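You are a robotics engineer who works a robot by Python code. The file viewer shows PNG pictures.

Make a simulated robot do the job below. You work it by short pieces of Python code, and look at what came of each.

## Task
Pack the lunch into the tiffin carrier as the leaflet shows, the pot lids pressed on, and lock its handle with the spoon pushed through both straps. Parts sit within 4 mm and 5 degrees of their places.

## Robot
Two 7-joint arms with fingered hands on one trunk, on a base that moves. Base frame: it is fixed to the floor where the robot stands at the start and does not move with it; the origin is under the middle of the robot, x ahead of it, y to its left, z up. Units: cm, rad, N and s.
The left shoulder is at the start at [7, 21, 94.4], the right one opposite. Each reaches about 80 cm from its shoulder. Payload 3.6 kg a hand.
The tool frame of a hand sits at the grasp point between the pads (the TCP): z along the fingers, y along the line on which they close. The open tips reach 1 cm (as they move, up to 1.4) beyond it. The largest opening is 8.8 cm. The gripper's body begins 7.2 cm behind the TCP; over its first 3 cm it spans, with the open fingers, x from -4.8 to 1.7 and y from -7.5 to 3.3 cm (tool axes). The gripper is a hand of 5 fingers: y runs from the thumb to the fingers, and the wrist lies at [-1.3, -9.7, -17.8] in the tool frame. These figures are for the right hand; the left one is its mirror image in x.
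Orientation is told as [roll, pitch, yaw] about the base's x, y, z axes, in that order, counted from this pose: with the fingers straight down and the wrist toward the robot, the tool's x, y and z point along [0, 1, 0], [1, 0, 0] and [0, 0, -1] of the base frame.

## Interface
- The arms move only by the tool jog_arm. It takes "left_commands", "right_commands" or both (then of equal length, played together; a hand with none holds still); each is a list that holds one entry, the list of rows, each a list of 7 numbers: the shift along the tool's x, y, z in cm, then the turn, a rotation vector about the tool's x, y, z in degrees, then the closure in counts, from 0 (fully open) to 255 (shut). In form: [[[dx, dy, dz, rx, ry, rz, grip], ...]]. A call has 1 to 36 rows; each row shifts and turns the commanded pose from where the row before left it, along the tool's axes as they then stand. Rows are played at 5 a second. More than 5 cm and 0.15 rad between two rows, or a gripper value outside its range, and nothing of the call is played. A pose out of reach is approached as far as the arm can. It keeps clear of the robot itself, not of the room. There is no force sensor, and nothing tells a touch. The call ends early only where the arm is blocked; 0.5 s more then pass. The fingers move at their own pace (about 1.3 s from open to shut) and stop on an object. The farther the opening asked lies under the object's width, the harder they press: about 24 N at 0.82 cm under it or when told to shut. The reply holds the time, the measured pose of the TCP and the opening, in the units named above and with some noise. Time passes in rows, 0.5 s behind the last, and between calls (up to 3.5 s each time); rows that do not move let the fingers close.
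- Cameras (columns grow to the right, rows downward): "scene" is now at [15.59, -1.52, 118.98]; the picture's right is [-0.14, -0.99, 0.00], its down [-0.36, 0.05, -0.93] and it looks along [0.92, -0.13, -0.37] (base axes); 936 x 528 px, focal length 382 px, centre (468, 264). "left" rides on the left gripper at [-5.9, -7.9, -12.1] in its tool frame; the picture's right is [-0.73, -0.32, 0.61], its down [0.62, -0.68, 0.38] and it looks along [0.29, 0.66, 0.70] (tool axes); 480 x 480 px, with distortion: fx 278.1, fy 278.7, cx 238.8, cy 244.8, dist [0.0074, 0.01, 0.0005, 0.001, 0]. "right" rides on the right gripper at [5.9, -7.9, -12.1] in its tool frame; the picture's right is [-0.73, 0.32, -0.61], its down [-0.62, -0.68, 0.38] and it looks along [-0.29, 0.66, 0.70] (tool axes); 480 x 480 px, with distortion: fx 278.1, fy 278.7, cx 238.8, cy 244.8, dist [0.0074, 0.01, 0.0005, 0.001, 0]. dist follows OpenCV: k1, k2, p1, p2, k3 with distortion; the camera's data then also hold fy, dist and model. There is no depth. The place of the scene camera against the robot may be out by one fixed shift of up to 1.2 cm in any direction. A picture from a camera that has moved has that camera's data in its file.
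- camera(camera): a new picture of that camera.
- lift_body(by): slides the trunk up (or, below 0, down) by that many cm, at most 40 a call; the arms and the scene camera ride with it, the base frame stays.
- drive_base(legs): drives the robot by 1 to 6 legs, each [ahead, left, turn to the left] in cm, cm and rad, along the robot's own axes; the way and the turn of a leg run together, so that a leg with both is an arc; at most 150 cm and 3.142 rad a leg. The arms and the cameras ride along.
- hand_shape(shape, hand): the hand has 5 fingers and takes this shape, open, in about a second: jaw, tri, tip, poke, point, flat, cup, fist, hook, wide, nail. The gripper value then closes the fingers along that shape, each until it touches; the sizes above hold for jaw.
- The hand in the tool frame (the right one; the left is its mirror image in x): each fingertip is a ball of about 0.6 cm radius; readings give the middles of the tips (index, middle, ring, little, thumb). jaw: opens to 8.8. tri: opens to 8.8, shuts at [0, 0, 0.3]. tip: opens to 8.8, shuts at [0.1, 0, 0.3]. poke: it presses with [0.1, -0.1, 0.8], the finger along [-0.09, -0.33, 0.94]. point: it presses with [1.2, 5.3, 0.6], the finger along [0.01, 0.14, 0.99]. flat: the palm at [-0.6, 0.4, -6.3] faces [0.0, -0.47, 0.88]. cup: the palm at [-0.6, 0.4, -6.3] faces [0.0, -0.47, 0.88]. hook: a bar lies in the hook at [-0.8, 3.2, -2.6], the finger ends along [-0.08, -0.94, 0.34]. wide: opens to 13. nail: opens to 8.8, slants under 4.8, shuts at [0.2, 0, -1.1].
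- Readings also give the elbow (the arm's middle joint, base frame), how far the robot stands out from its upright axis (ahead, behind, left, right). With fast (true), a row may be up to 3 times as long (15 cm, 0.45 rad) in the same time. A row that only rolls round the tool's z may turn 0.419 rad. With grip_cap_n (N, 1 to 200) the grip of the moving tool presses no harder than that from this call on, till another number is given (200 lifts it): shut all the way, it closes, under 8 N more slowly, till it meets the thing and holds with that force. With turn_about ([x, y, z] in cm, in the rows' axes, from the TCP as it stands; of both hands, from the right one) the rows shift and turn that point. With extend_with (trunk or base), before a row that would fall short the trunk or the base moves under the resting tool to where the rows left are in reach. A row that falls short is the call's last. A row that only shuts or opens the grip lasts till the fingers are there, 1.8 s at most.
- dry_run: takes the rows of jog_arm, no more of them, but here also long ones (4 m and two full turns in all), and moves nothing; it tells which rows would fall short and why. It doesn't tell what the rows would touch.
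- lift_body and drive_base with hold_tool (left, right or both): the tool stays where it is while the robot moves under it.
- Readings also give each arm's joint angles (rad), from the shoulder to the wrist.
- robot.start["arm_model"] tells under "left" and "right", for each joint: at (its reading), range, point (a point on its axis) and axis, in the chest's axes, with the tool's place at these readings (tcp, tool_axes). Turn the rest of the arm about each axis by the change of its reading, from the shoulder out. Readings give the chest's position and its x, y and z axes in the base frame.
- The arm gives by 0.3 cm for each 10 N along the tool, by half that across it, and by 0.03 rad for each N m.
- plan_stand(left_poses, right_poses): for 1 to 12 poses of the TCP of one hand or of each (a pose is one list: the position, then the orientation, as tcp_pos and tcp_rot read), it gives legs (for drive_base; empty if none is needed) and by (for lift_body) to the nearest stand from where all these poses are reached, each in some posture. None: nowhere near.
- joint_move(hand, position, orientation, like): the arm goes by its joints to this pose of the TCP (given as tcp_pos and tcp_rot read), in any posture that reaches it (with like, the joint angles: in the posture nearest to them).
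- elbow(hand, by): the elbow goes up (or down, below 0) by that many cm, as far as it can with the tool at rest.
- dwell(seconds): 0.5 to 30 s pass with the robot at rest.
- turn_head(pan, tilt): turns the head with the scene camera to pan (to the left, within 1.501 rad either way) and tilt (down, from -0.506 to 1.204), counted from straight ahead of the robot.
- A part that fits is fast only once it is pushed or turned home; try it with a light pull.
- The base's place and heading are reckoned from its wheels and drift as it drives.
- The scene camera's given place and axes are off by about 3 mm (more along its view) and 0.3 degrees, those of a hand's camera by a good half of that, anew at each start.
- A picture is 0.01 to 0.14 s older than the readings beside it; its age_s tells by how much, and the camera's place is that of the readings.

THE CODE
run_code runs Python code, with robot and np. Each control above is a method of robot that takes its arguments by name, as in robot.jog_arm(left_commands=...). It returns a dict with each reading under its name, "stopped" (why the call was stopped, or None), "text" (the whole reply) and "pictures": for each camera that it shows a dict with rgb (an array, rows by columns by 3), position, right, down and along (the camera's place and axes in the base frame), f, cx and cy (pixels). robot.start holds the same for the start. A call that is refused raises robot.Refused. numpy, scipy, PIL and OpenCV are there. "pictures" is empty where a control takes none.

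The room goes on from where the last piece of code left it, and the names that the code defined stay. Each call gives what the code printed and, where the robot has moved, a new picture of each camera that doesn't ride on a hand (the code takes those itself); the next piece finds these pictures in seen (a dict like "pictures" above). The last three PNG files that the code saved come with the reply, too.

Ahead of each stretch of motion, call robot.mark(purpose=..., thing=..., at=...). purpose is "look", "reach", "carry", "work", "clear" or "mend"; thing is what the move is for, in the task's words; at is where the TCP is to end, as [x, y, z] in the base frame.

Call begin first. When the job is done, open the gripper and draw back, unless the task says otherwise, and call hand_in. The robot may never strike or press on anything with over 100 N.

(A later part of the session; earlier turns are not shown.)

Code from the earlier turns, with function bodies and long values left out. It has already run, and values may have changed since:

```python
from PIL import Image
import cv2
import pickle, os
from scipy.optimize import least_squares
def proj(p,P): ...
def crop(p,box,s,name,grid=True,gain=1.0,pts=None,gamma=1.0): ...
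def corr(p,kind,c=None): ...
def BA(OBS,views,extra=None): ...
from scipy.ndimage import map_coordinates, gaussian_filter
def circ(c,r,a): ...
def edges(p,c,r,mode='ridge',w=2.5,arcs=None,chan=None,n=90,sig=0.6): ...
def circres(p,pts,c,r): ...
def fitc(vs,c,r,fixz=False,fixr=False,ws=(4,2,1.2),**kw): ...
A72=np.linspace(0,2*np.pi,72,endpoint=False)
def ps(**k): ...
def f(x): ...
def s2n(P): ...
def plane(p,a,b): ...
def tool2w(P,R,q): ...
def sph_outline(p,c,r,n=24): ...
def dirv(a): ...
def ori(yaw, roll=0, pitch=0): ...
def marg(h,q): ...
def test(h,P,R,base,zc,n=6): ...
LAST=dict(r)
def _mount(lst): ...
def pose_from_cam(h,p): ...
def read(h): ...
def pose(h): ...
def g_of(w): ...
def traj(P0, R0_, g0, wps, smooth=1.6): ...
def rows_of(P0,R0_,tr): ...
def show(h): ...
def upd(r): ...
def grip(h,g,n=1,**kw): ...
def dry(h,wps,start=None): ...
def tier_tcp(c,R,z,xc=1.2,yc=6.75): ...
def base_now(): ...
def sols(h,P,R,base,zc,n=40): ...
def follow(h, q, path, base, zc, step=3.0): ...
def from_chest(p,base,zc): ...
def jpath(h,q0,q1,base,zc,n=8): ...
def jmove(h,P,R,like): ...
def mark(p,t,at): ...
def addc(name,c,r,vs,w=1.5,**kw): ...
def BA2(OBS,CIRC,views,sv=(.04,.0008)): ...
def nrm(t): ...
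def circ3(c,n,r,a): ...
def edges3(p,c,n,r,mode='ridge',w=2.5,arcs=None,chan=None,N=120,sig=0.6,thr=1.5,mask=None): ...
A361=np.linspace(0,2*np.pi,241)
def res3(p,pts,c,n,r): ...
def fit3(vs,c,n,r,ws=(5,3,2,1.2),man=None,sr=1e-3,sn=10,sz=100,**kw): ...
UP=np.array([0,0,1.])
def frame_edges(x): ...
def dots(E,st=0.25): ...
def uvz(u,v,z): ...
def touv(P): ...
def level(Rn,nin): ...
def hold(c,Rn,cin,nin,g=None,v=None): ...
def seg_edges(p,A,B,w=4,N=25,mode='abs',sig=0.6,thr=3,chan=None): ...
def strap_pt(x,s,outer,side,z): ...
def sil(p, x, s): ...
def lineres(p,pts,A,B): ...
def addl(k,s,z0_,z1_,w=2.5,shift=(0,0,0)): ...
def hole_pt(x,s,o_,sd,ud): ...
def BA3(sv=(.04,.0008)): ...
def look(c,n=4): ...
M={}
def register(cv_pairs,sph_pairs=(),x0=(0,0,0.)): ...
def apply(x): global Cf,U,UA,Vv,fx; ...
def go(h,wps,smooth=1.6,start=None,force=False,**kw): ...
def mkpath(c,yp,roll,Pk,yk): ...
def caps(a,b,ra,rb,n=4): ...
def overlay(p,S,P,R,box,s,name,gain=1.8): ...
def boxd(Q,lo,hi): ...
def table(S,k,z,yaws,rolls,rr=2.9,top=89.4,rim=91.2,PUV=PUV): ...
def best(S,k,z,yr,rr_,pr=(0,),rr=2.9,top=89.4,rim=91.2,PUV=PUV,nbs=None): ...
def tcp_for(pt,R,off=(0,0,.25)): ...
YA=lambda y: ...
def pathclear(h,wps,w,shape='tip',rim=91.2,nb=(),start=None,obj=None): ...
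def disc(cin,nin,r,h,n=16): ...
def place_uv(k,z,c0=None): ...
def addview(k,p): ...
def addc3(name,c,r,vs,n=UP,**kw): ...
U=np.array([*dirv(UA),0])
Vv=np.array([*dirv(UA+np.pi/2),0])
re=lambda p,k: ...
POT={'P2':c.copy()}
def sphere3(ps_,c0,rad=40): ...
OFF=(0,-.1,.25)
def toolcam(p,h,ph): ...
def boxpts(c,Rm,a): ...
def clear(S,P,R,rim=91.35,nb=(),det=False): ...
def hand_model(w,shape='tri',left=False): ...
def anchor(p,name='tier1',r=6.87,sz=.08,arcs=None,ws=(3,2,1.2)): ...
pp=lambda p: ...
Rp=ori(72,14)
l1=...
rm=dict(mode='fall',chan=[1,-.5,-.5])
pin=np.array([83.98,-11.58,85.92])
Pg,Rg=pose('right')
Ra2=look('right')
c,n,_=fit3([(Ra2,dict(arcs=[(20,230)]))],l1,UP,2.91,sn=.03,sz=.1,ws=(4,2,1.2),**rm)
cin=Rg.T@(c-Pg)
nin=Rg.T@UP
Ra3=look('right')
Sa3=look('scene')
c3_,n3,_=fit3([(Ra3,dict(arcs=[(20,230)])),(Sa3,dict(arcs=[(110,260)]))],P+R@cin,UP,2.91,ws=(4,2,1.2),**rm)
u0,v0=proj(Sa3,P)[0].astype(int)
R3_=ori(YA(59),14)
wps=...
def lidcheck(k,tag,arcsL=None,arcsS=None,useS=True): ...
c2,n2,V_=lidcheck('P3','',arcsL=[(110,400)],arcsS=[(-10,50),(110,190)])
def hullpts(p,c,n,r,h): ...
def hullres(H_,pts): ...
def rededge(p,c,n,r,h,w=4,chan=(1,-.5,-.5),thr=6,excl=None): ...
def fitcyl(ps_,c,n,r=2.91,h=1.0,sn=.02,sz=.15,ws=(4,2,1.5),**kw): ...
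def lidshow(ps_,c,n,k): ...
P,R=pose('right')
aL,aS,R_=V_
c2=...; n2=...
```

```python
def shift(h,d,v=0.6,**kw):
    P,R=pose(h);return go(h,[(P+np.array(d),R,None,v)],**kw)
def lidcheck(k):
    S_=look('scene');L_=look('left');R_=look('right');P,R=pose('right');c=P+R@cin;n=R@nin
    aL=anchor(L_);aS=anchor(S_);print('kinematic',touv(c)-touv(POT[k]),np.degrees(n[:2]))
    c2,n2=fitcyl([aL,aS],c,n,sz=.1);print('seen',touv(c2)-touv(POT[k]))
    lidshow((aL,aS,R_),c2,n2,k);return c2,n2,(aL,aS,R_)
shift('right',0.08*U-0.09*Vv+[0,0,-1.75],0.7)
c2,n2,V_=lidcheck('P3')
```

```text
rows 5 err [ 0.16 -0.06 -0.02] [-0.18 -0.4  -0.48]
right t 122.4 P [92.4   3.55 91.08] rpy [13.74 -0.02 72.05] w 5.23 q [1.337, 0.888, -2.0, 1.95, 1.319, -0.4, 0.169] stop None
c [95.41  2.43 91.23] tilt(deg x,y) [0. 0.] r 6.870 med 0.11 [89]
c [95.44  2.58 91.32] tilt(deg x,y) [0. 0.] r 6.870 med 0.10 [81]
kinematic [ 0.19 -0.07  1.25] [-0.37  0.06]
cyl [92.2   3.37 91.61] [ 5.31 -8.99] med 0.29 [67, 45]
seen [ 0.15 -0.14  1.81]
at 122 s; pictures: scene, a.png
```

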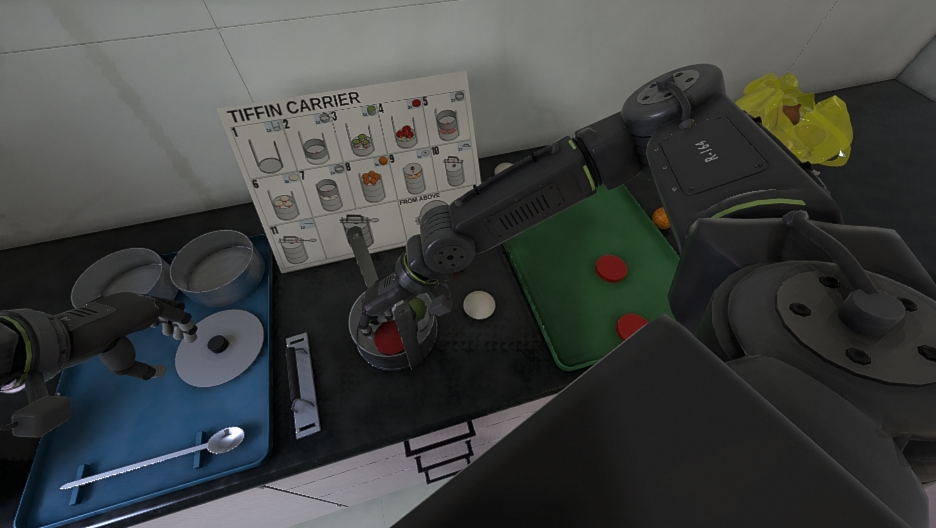

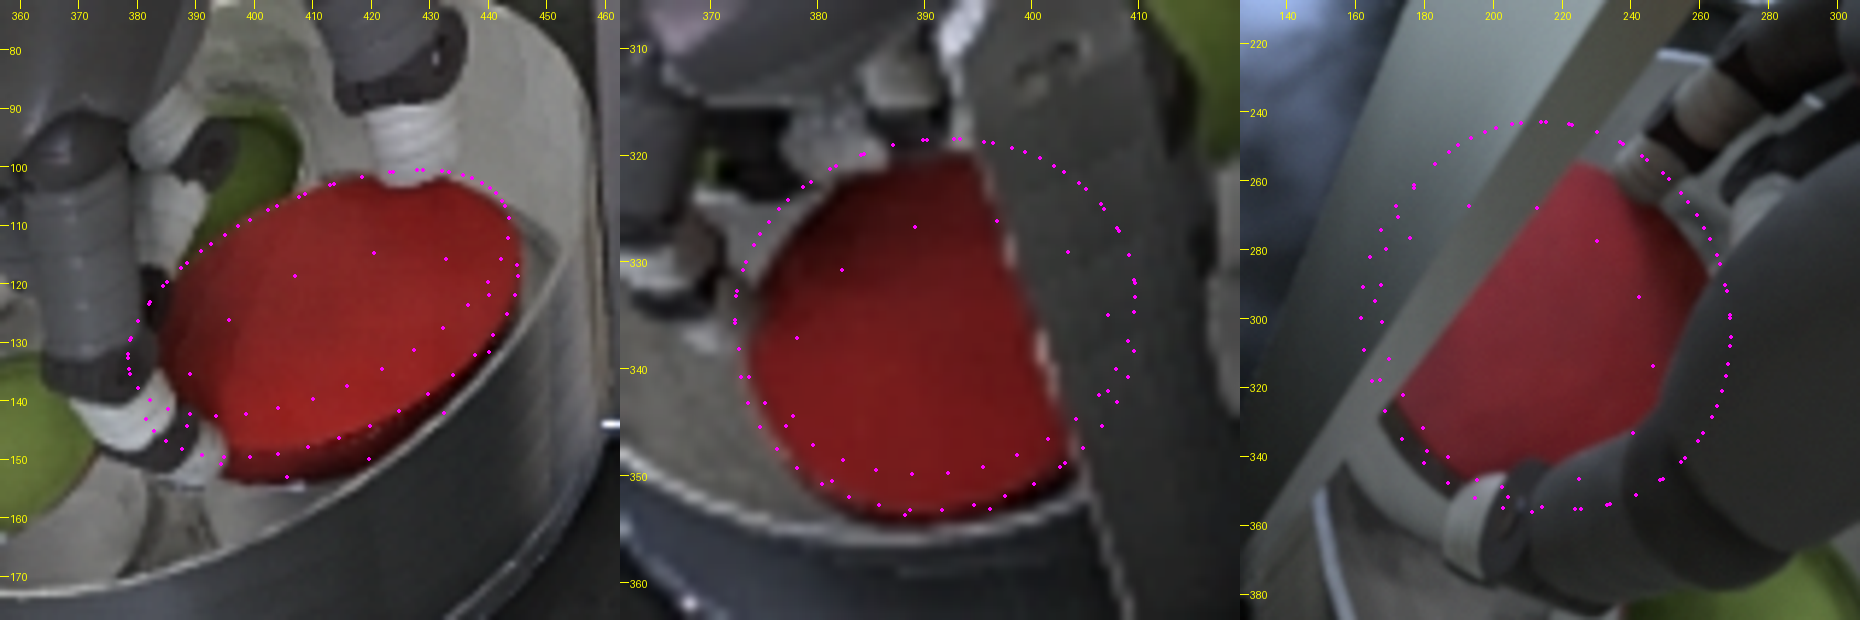

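```python
P,R=pose('right');aL,aS,R_=V_
for vs in ([aL],[(aS,dict(arcs=[(10,200)]))],[aL,(aS,dict(arcs=[(10,200)]))]):
    c2,n2,_=fit3(vs,P+R@cin,R@nin,2.91,sn=.003,sz=.05,ws=(3,2,1.2),thr=3,**rm);print(touv(c2)-touv(POT['P3']))
lidshow(V_,c2,n2,'P3')
```

```text
c [92.08  3.34 91.05] tilt(deg x,y) [-2.62  0.07] r 2.910 med 0.10 [84]
[ 0.02 -0.14  1.25]
c [91.98  3.36 91.05] tilt(deg x,y) [-0.37  0.06] r 2.910 med 0.10 [62]
[-0.07 -0.1   1.25]
c [92.06  3.35 91.06] tilt(deg x,y) [-2.53  0.07] r 2.910 med 0.17 [84, 59]
[ 0.01 -0.12  1.26]
at 122 s; pictures: a.png
```

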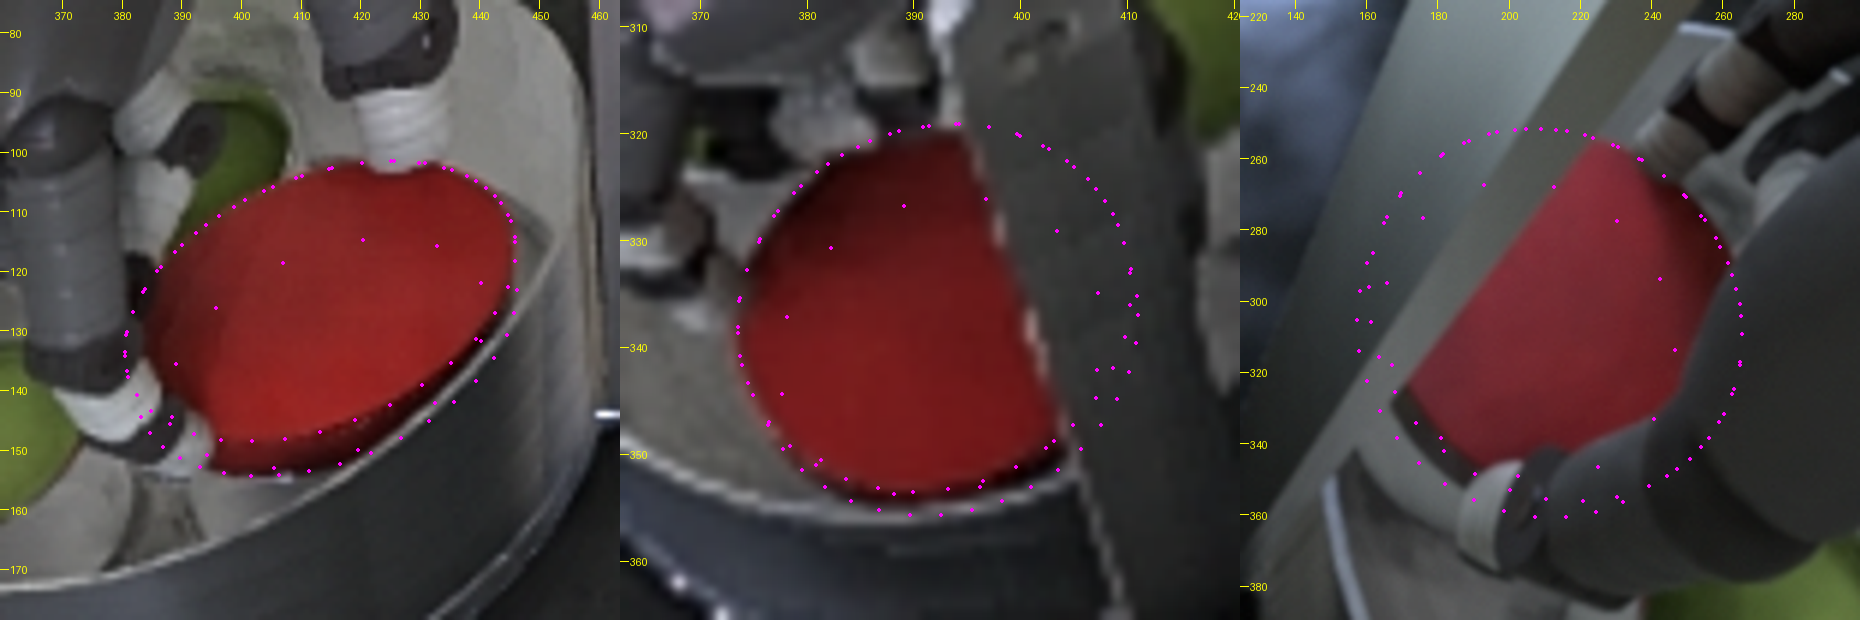

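```python
def rob(r,s=.4): return np.sign(r)*s*np.sqrt(np.log1p((r/s)**2))
def fit3(vs,c,n,r,ws=(5,3,2,1.2),man=None,sr=1e-3,sn=10,sz=100,quiet=False,**kw):
    x=np.r_[c,n[0]/n[2],n[1]/n[2],r];x0=x.copy();sg=np.array([1,1,min(sz,1),min(sn,.1),min(sn,.1),min(sr,1)])
    for it,w in enumerate(([None] if man else [])+list(ws)):
        if w is None: E=[(p,np.array(q,float)) for p,q in man]
        else:
            E=[]
            for v in vs:
                p,o_=(v if isinstance(v,tuple) else (v,{}))
                E.append((p,edges3(p,x[:3],nrm(x[3:5]),x[5],w=w,**{**kw,**o_})))
        def f(x):
            e_=np.concatenate([res3(p,e,x[:3],nrm(x[3:5]),x[5]) for p,e in E if len(e)])
            return np.concatenate([e_ if w is None else rob(e_,.4 if w<2.5 else 1.),[(x[5]-x0[5])/sr,(x[2]-x0[2])/sz],(x[3:5]-x0[3:5])/sn])
        s=least_squares(f,x,x_scale=sg);x=s.x
    if not quiet:print('c',x[:3],'tilt',np.degrees(np.arctan(x[3:5])),'r %.3f'%x[5],'med %.2f'%np.median(abs(s.fun)),[len(e) for p,e in E])
    return x[:3],nrm(x[3:5]),x[5]
def anchor(p,name='tier1',r=6.87,sz=.08,arcs=None,ws=(3,2,1.2)):
    c,n,_=fit3([(p,dict(arcs=arcs))],M[name],UP,r,sn=1e-5,sz=sz,ws=ws,quiet=True)
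    q=dict(p);q['position']=p['position']+(M[name]-c);print('anchor',M[name]-c,end=' ');return q
def lidcheck(k,arcsL=None,arcsS=None,c0=None,sz=.3,sn=.03):
    S_=look('scene');L_=look('left');R_=look('right');P,R=pose('right');c=P+R@cin;n=R@nin
    aL=anchor(L_);aS=anchor(S_);print('\nkinematic',touv(c)-touv(POT[k]),np.degrees(n[:2]))
    c2,n2,_=fit3([(aL,dict(arcs=arcsL)),(aS,dict(arcs=arcsS))],c if c0 is None else c0,n if c0 is None else UP,2.9,sn=sn,sz=sz,ws=(4,3,2,1.2),thr=3,**rm);print('seen',touv(c2)-touv(POT[k]))
    lidshow((aL,aS,R_),c2,n2,k);return c2,n2,(aL,aS,R_)
mark('work','press the first pot lid on',POT['P3'])
shift('right',-0.03*U+0.09*Vv+[0,0,-1.25],0.4)
c2,n2,V_=lidcheck('P3',arcsS=[(10,200)])
print(LAST['right_fingertips'])
```

```text
rows 5 err [0.14 0.09 0.03] [ 0.01 -0.02  0.07]
right t 123.8 P [92.49  3.73 89.86] rpy [13.73 -0.03 72.12] w 5.23 q [1.312, 0.871, -2.002, 1.92, 1.314, -0.382, 0.159] stop None
anchor [0.07 0.15 0.07] anchor [0.03 0.03 0.01] 
kinematic [0.32 0.08 0.03] [-0.38  0.04]
c [92.15  3.39 89.96] tilt [0.62 0.05] r 2.900 med 0.17 [68, 57]
seen [ 0.1  -0.11  0.16]
[[-0.04, 2.88, 0.31], [-0.69, -0.17, -4.99], [-2.2, -0.24, -5.51], [-3.07, -0.48, -5.89], [-0.18, -3.48, 0.26]]
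at 124 s; pictures: scene, a.png
```

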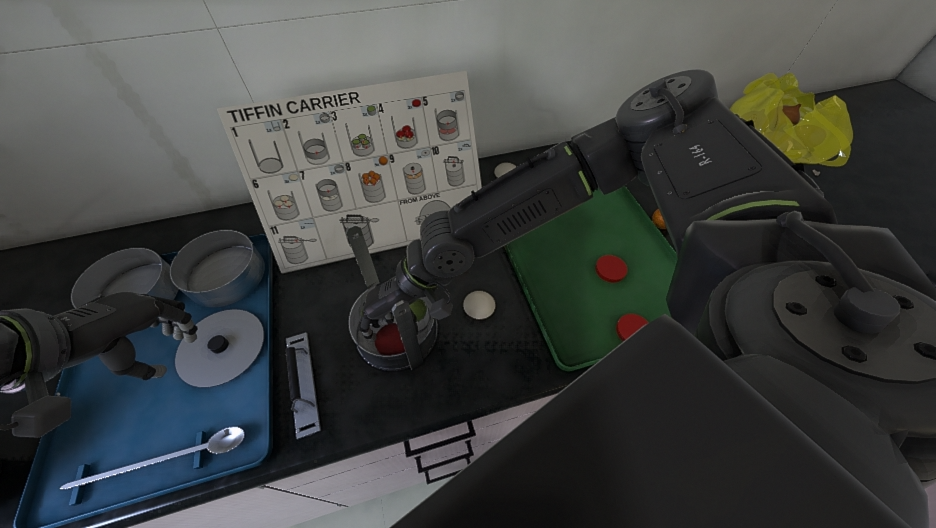

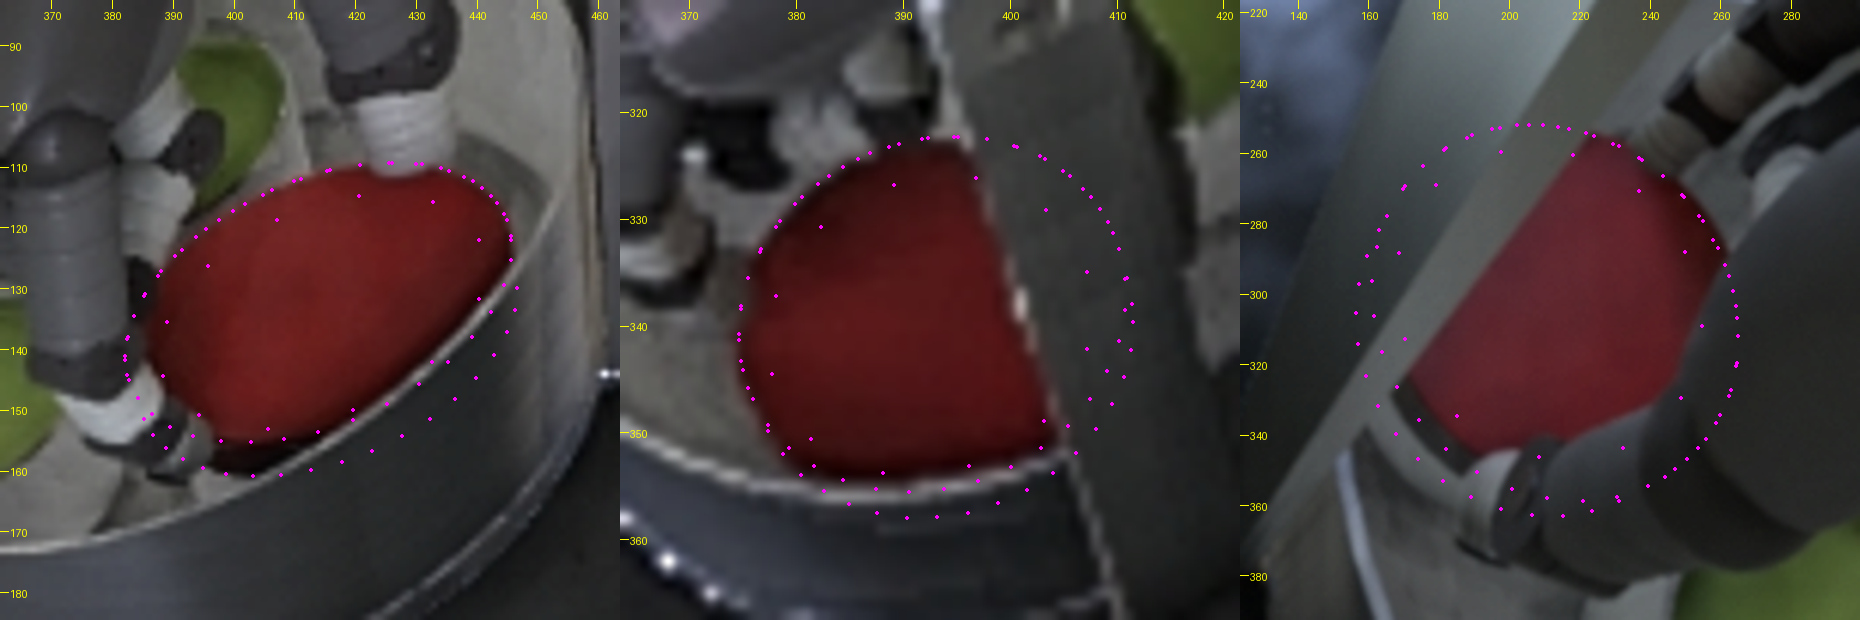

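```python
V0=V_;P0_,_=pose('right')
shift('right',[0,0,-0.6],0.3)
c2,n2,V1=lidcheck('P3',arcsS=[(10,200)],c0=c2)
print(LAST['right_fingertips'],pose('right')[0]-P0_)
Image.fromarray(np.hstack([np.array(Image.fromarray(np.clip(v[2]['rgb']*1.6,0,255).astype(np.uint8)).crop((130,230,290,400)).resize((800,850),Image.BICUBIC)) for v in (V0,V1)])).save('b.png')
```

```text
rows 4 err [-0.22 -0.08  0.39] [ 0.05  0.14 -0.05]
right t 124.7 P [92.28  3.65 89.65] rpy [13.88 -0.04 72.07] w 5.15 q [1.302, 0.867, -2.002, 1.911, 1.309, -0.375, 0.159] stop None
anchor [0.08 0.15 0.07] anchor [0.03 0.04 0.  ] 
kinematic [ 0.09  0.05 -0.18] [-0.24 -0.01]
c [92.08  3.41 89.91] tilt [ 0.94 -0.35] r 2.900 med 0.16 [65, 49]
seen [ 0.04 -0.07  0.11]
[[-0.04, 2.88, 0.31], [-0.69, -0.17, -4.99], [-2.2, -0.24, -5.51], [-3.07, -0.48, -5.89], [-0.03, -3.46, 0.33]] [-0.22 -0.08 -0.21]
at 125 s; pictures: scene, a.png, b.png
```

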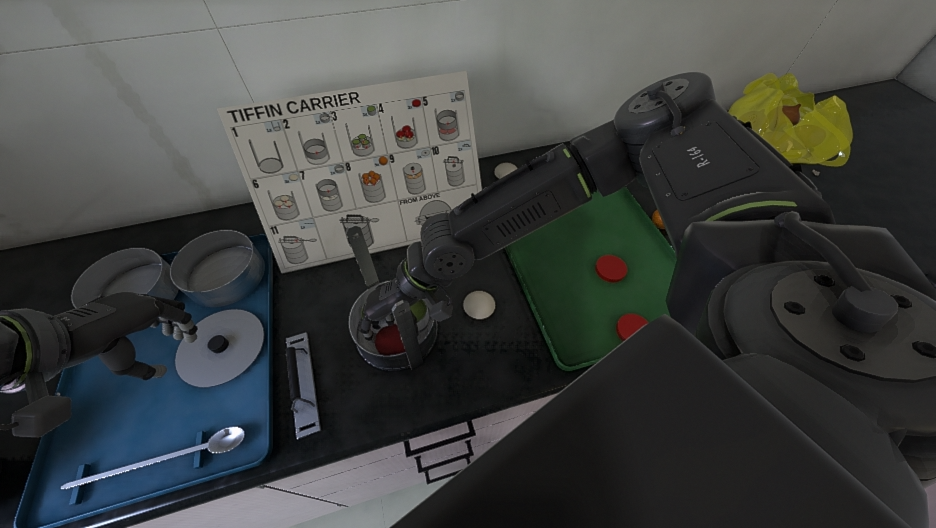

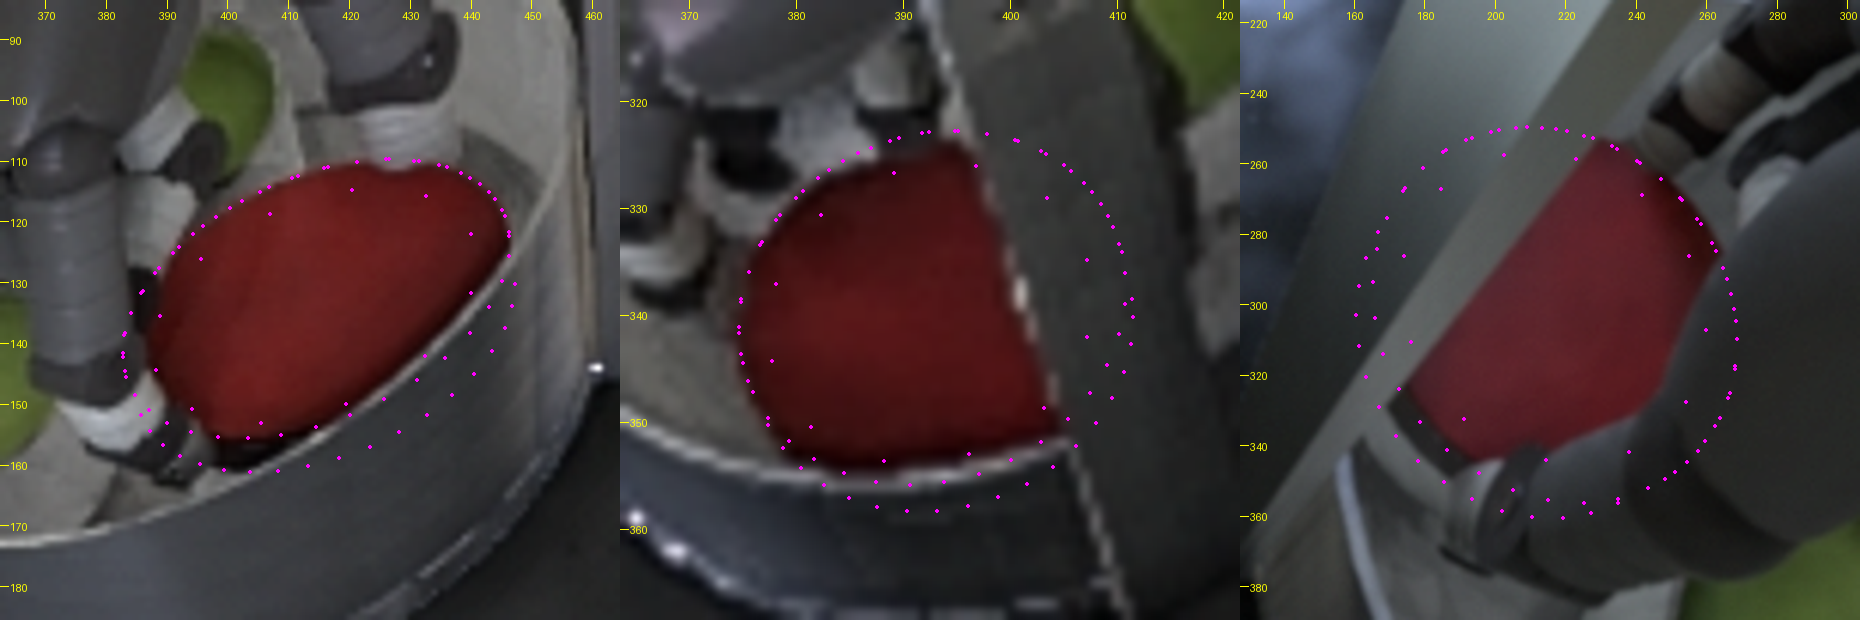

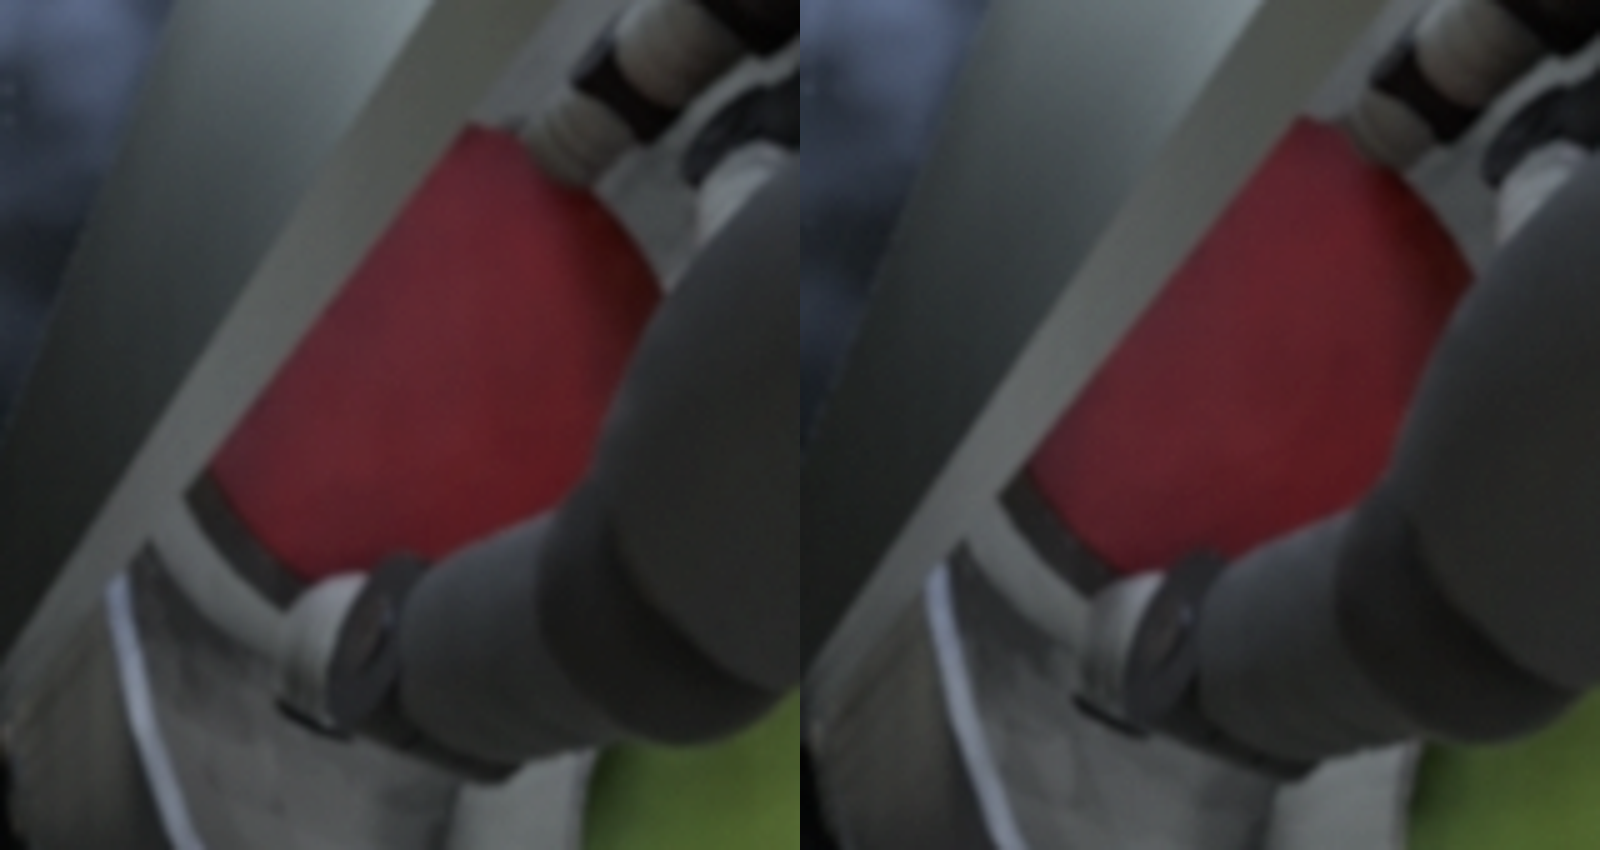

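```python
mark('work','red lid on the first pot',(92.3,3.65,90.5))
B0=(look('left'),look('right'),look('scene'))
P,R=pose('right');print(P)
shift('right',[0,0,1.1],v=0.5)
B1=(look('left'),look('right'),look('scene'))
print(pose('right')[0],LAST['right_grip_width'])
ims=[]
for B in (B0,B1):
    row=[]
    for p in B:
        u0,v0=proj(B0[B.index(p)] if False else p,POT['P3'])[0].astype(int);hw=70 if p is not B[1] else 130
        if p is B[2]:hw=45
        crop(p,(u0-hw,v0-hw,u0+hw,v0+hw),500/(2*hw)+1e-6,'t.png',gain=1.6,pts=proj(p,circ3(POT['P3'],UP,2.64,A72[::3])));row.append(np.array(Image.open('t.png'))[:500,:500])
    ims.append(np.hstack(row))
os.remove('t.png');Image.fromarray(np.vstack(ims)).save('a.png')
```

```text
[92.28  3.65 89.65]
rows 4 err [ 0.07  0.06 -0.45] [-0.03 -0.16  0.02]
right t 125.9 P [92.34  3.71 90.3 ] rpy [13.72 -0.06 72.08] w 5.09 q [1.316, 0.881, -1.995, 1.934, 1.309, -0.391, 0.166] stop None
[92.34  3.71 90.3 ] 5.09
at 126 s; pictures: scene, a.png
```

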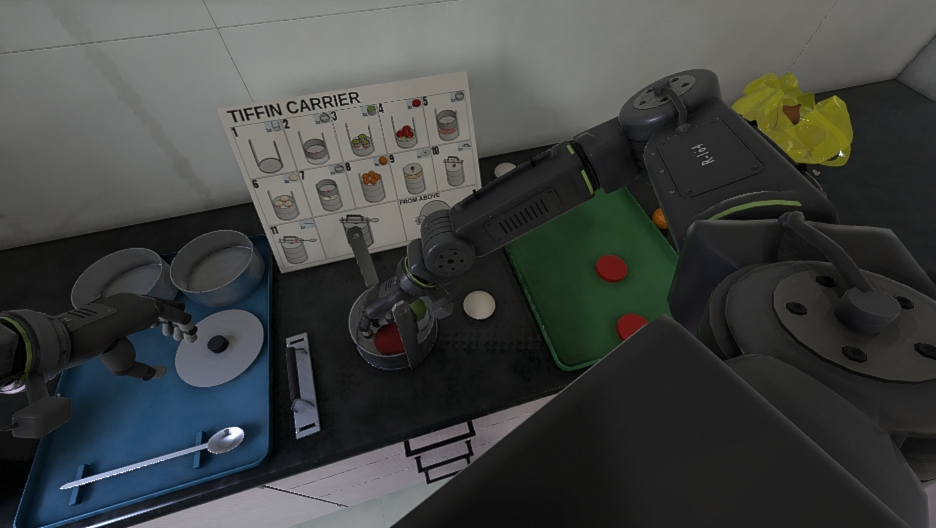

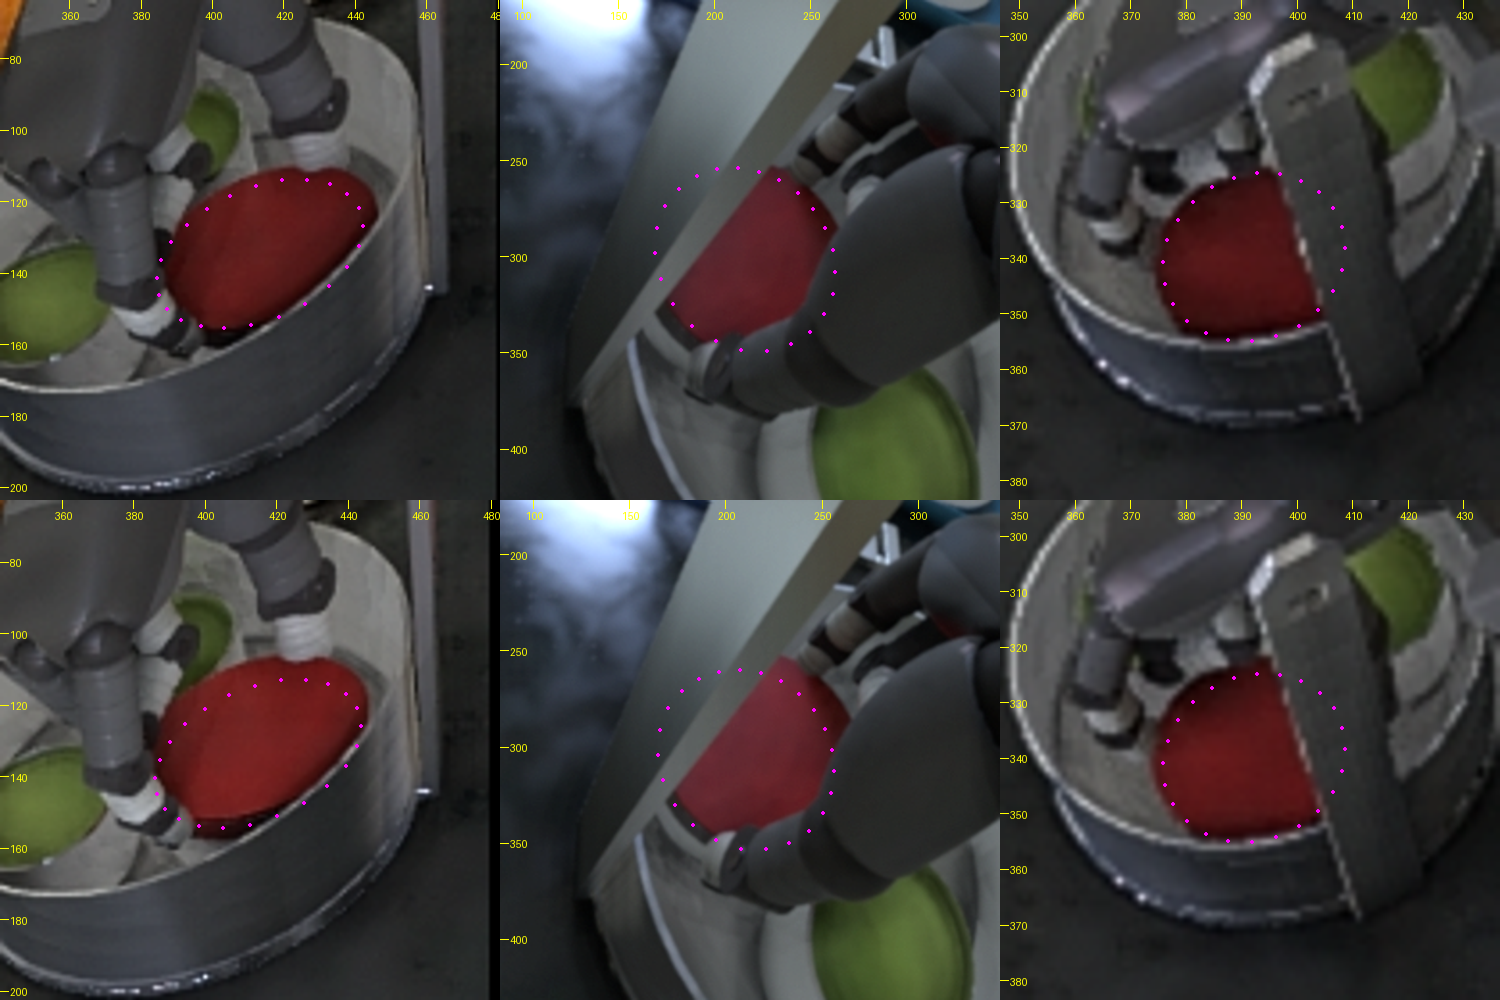

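```python
ims=[]
for B in (B0,B1):
    p=B[1]
    crop(p,(140,230,300,420),5,'t.png',gain=2.2,gamma=.8);ims.append(np.array(Image.open('t.png')))
Image.fromarray(np.hstack(ims)).save('a.png')
ims=[]
for B in (B0,B1):
    p=B[0]
    crop(p,(360,80,470,180),7,'t.png',gain=2.2,gamma=.8);ims.append(np.array(Image.open('t.png')))
Image.fromarray(np.hstack(ims)).save('b.png');os.remove('t.png')
```

```text
at 126 s; pictures: a.png, b.png
```

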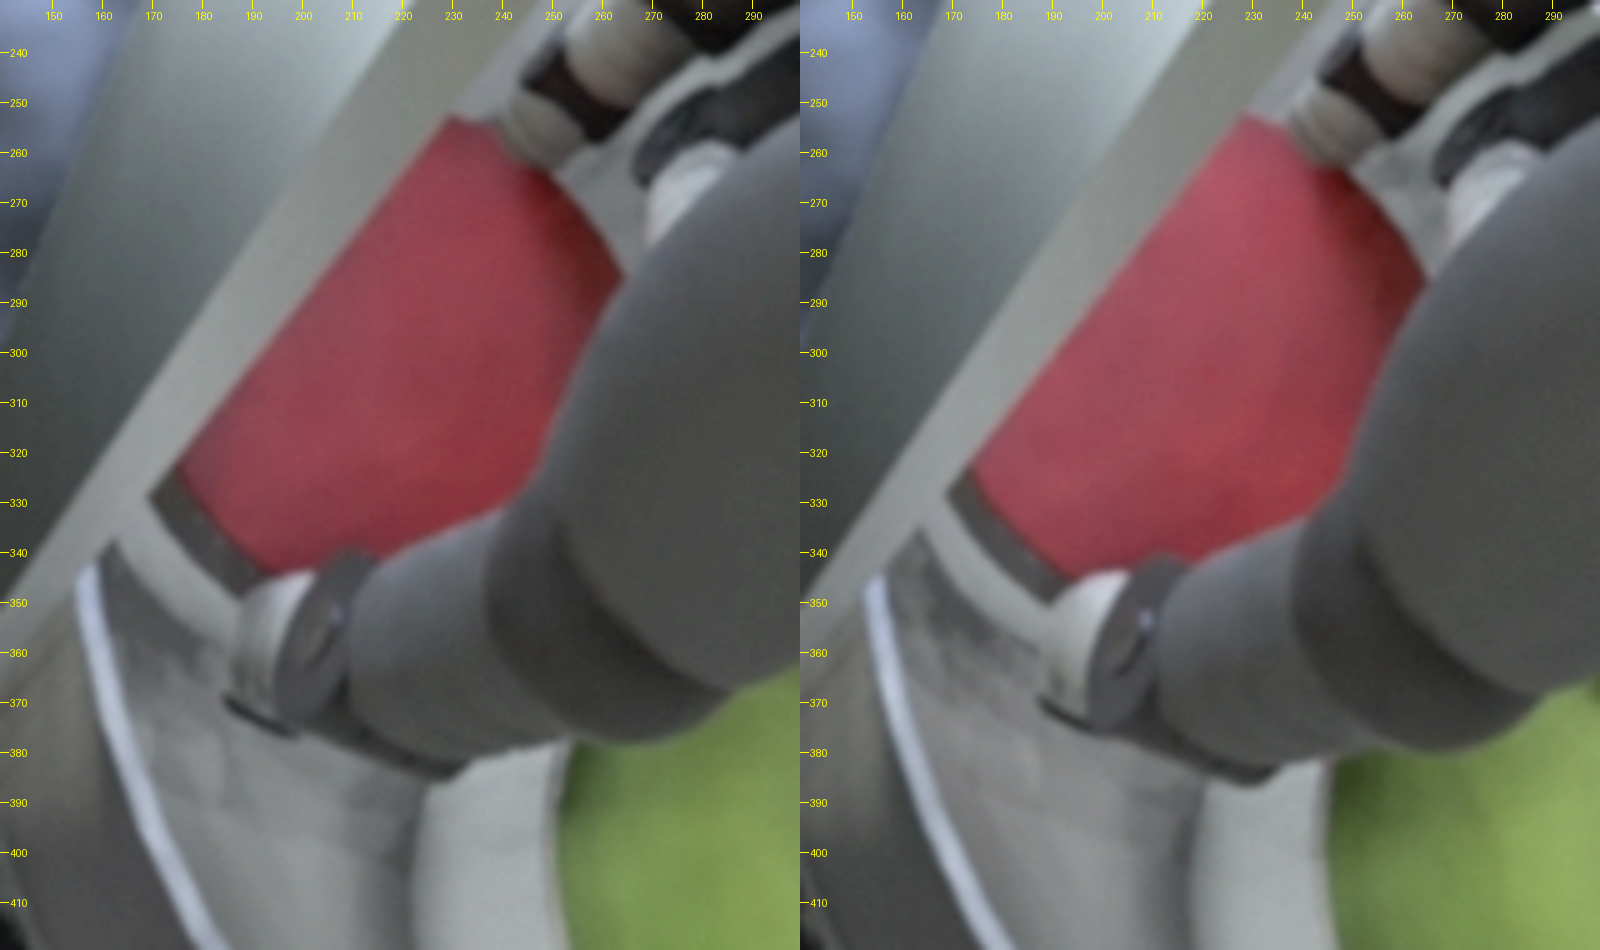

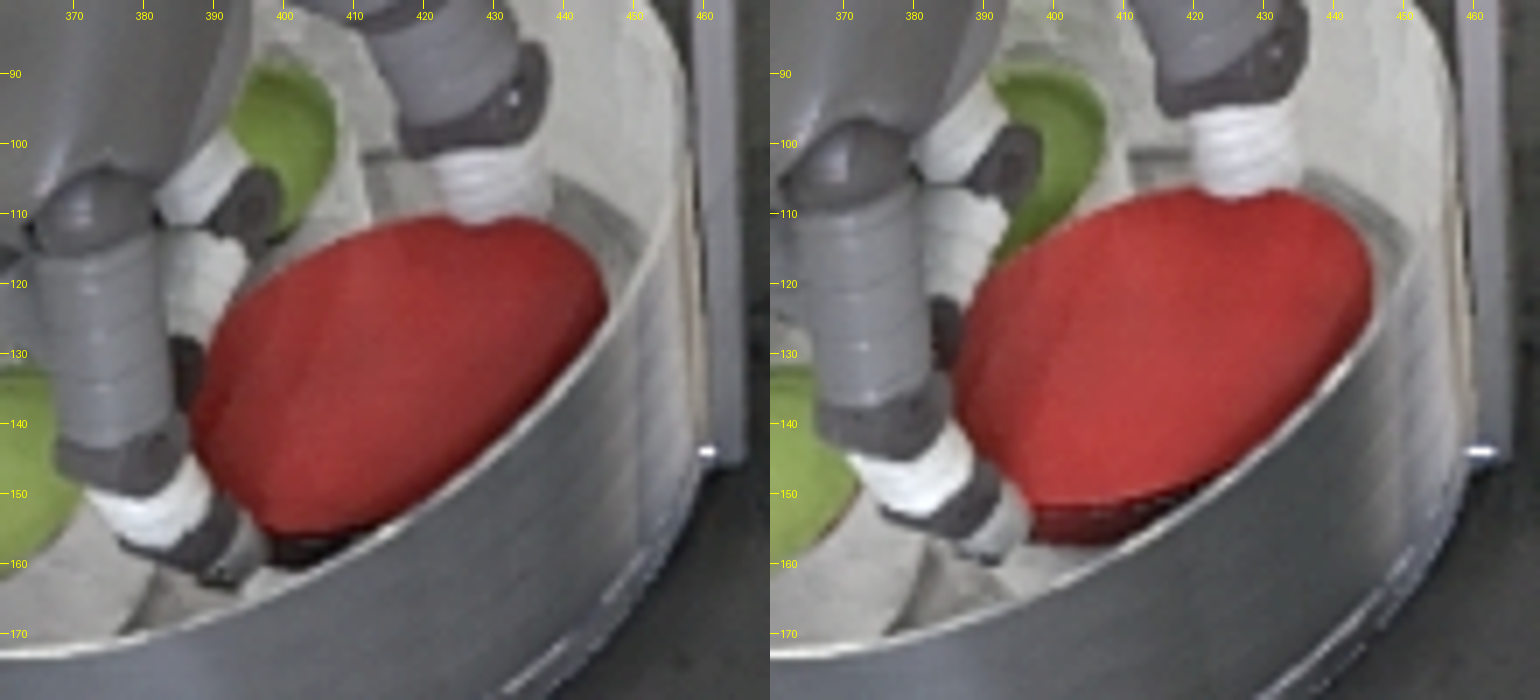

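```python
ims=[]
for B,dz in ((B0,0),(B1,.65)):
    p=B[1]
    c=POT['P3'].copy()
    pts=np.vstack([proj(p,circ3(c+[0,0,-3.33+dz],UP,2.64,A72[::1])),proj(p,circ3(c+[0,0,.11+dz],UP,2.91,A72[::3])),proj(p,circ3(c+[0,0,-.89+dz],UP,2.91,A72[::6]))])
    crop(p,(140,230,300,420),5,'t.png',gain=2.2,gamma=.8,pts=pts);ims.append(np.array(Image.open('t.png')))
    print(p['position'])
Image.fromarray(np.hstack(ims)).save('a.png')
ims=[]
for B,dz in ((B0,0),(B1,.65)):
    p=B[2]
    c=POT['P3'].copy()
    pts=np.vstack([proj(p,circ3(c+[0,0,-3.33+dz],UP,2.64,A72[::3]))])
    crop(p,(345,305,425,375),10,'t.png',gain=2.2,gamma=.8,pts=pts);ims.append(np.array(Image.open('t.png')))
Image.fromarray(np.hstack(ims)).save('b.png');os.remove('t.png')
```

```text
[ 87.59  -2.92 102.69]
[ 87.62  -2.85 103.33]
at 126 s; pictures: a.png, b.png
```

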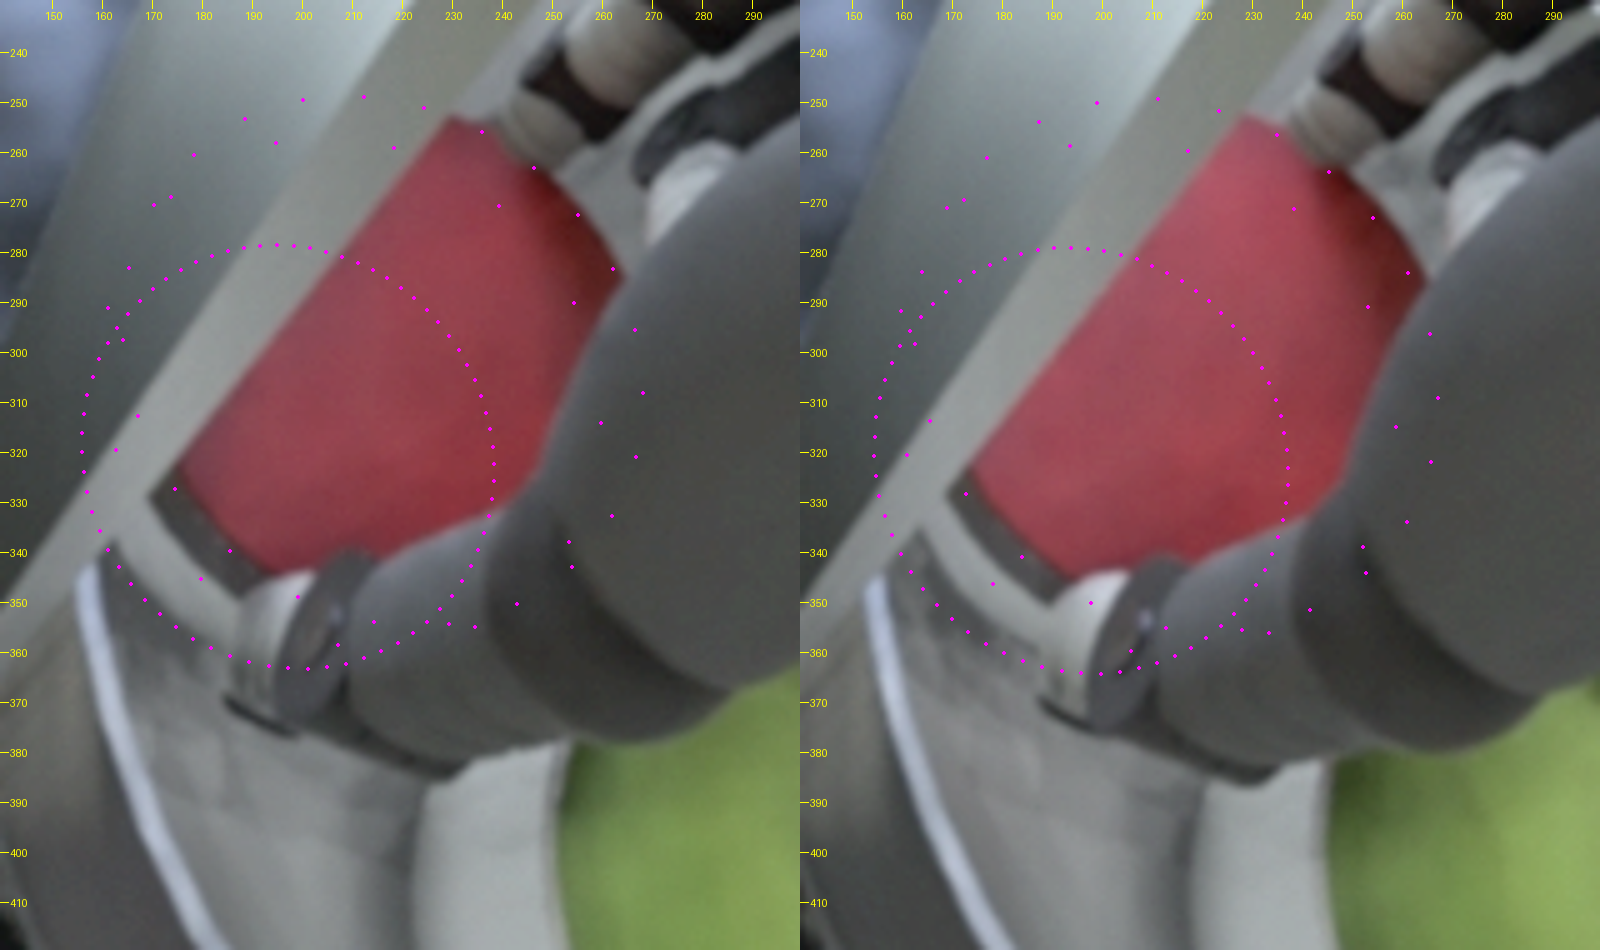

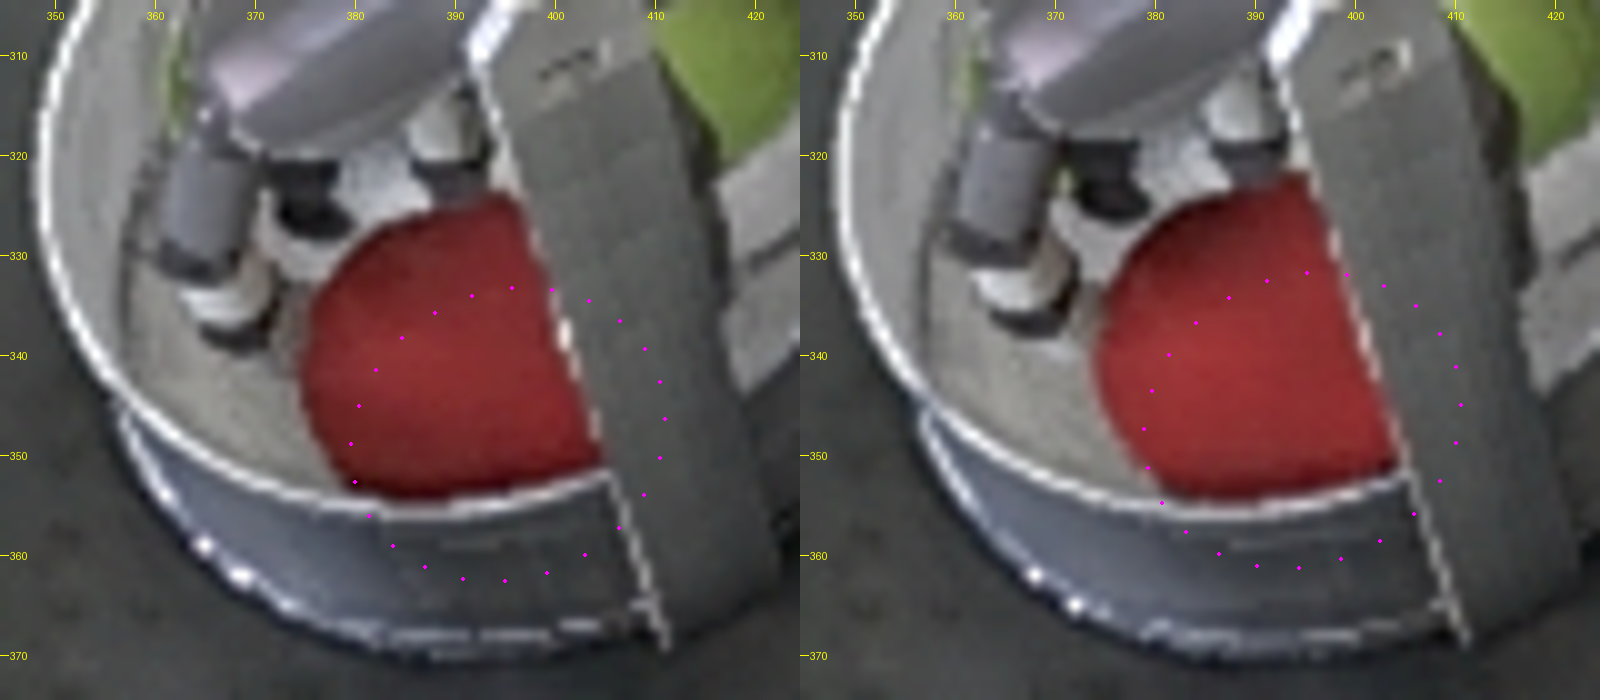

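```python
from scipy.ndimage import map_coordinates
for B,dz in ((B0,0),(B1,.65)):
    p=B[1];g=p['rgb'].astype(float)
    for a0,b0 in (((182,322),(158,346)),((190,334),(170,358))):
        t=np.linspace(0,1,33);L=np.hypot(b0[0]-a0[0],b0[1]-a0[1])
        u=a0[0]+(b0[0]-a0[0])*t;v=a0[1]+(b0[1]-a0[1])*t
        print(np.round(map_coordinates(g[...,1],[v,u],order=1)).astype(int))
    print()
p=B1[1];c=POT['P3']
for dz in (0,.65):
    q=proj(p,circ3(c+[0,0,-3.33+dz],UP,2.64,A72));i=np.argmin(abs(q[:,1]-347)+100*(q[:,0]>200));print(dz,q[i],i)
print(proj(B0[1],circ3(c+[0,0,-3.33],UP,2.64,A72))[i])
```

```text
[21 21 21 20 19 18 16 17 19 20 20 20 20 22 33 49 60 62 62 61 60 60 59 55 45 34 30 28 26 29 41 57 70]
[21 21 21 21 20 18 18 20 22 22 23 25 24 28 39 53 60 60 59 57 56 55 54 51 46 37 31 28 28 28 28 28 28]

[26 26 26 25 24 25 24 22 20 21 23 24 24 26 36 51 61 62 61 60 59 53 42 36 38 39 38 36 35 34 35 36 36]
[22 22 22 22 22 22 21 22 27 28 28 27 27 30 41 55 64 64 63 62 59 57 52 44 34 29 27 28 28 31 34 36 37]

0 [159.31 346.75] 45
0.65 [164.18 347.27] 46
[165.72 346.35]
at 126 s; pictures: none, as the robot has not moved
```

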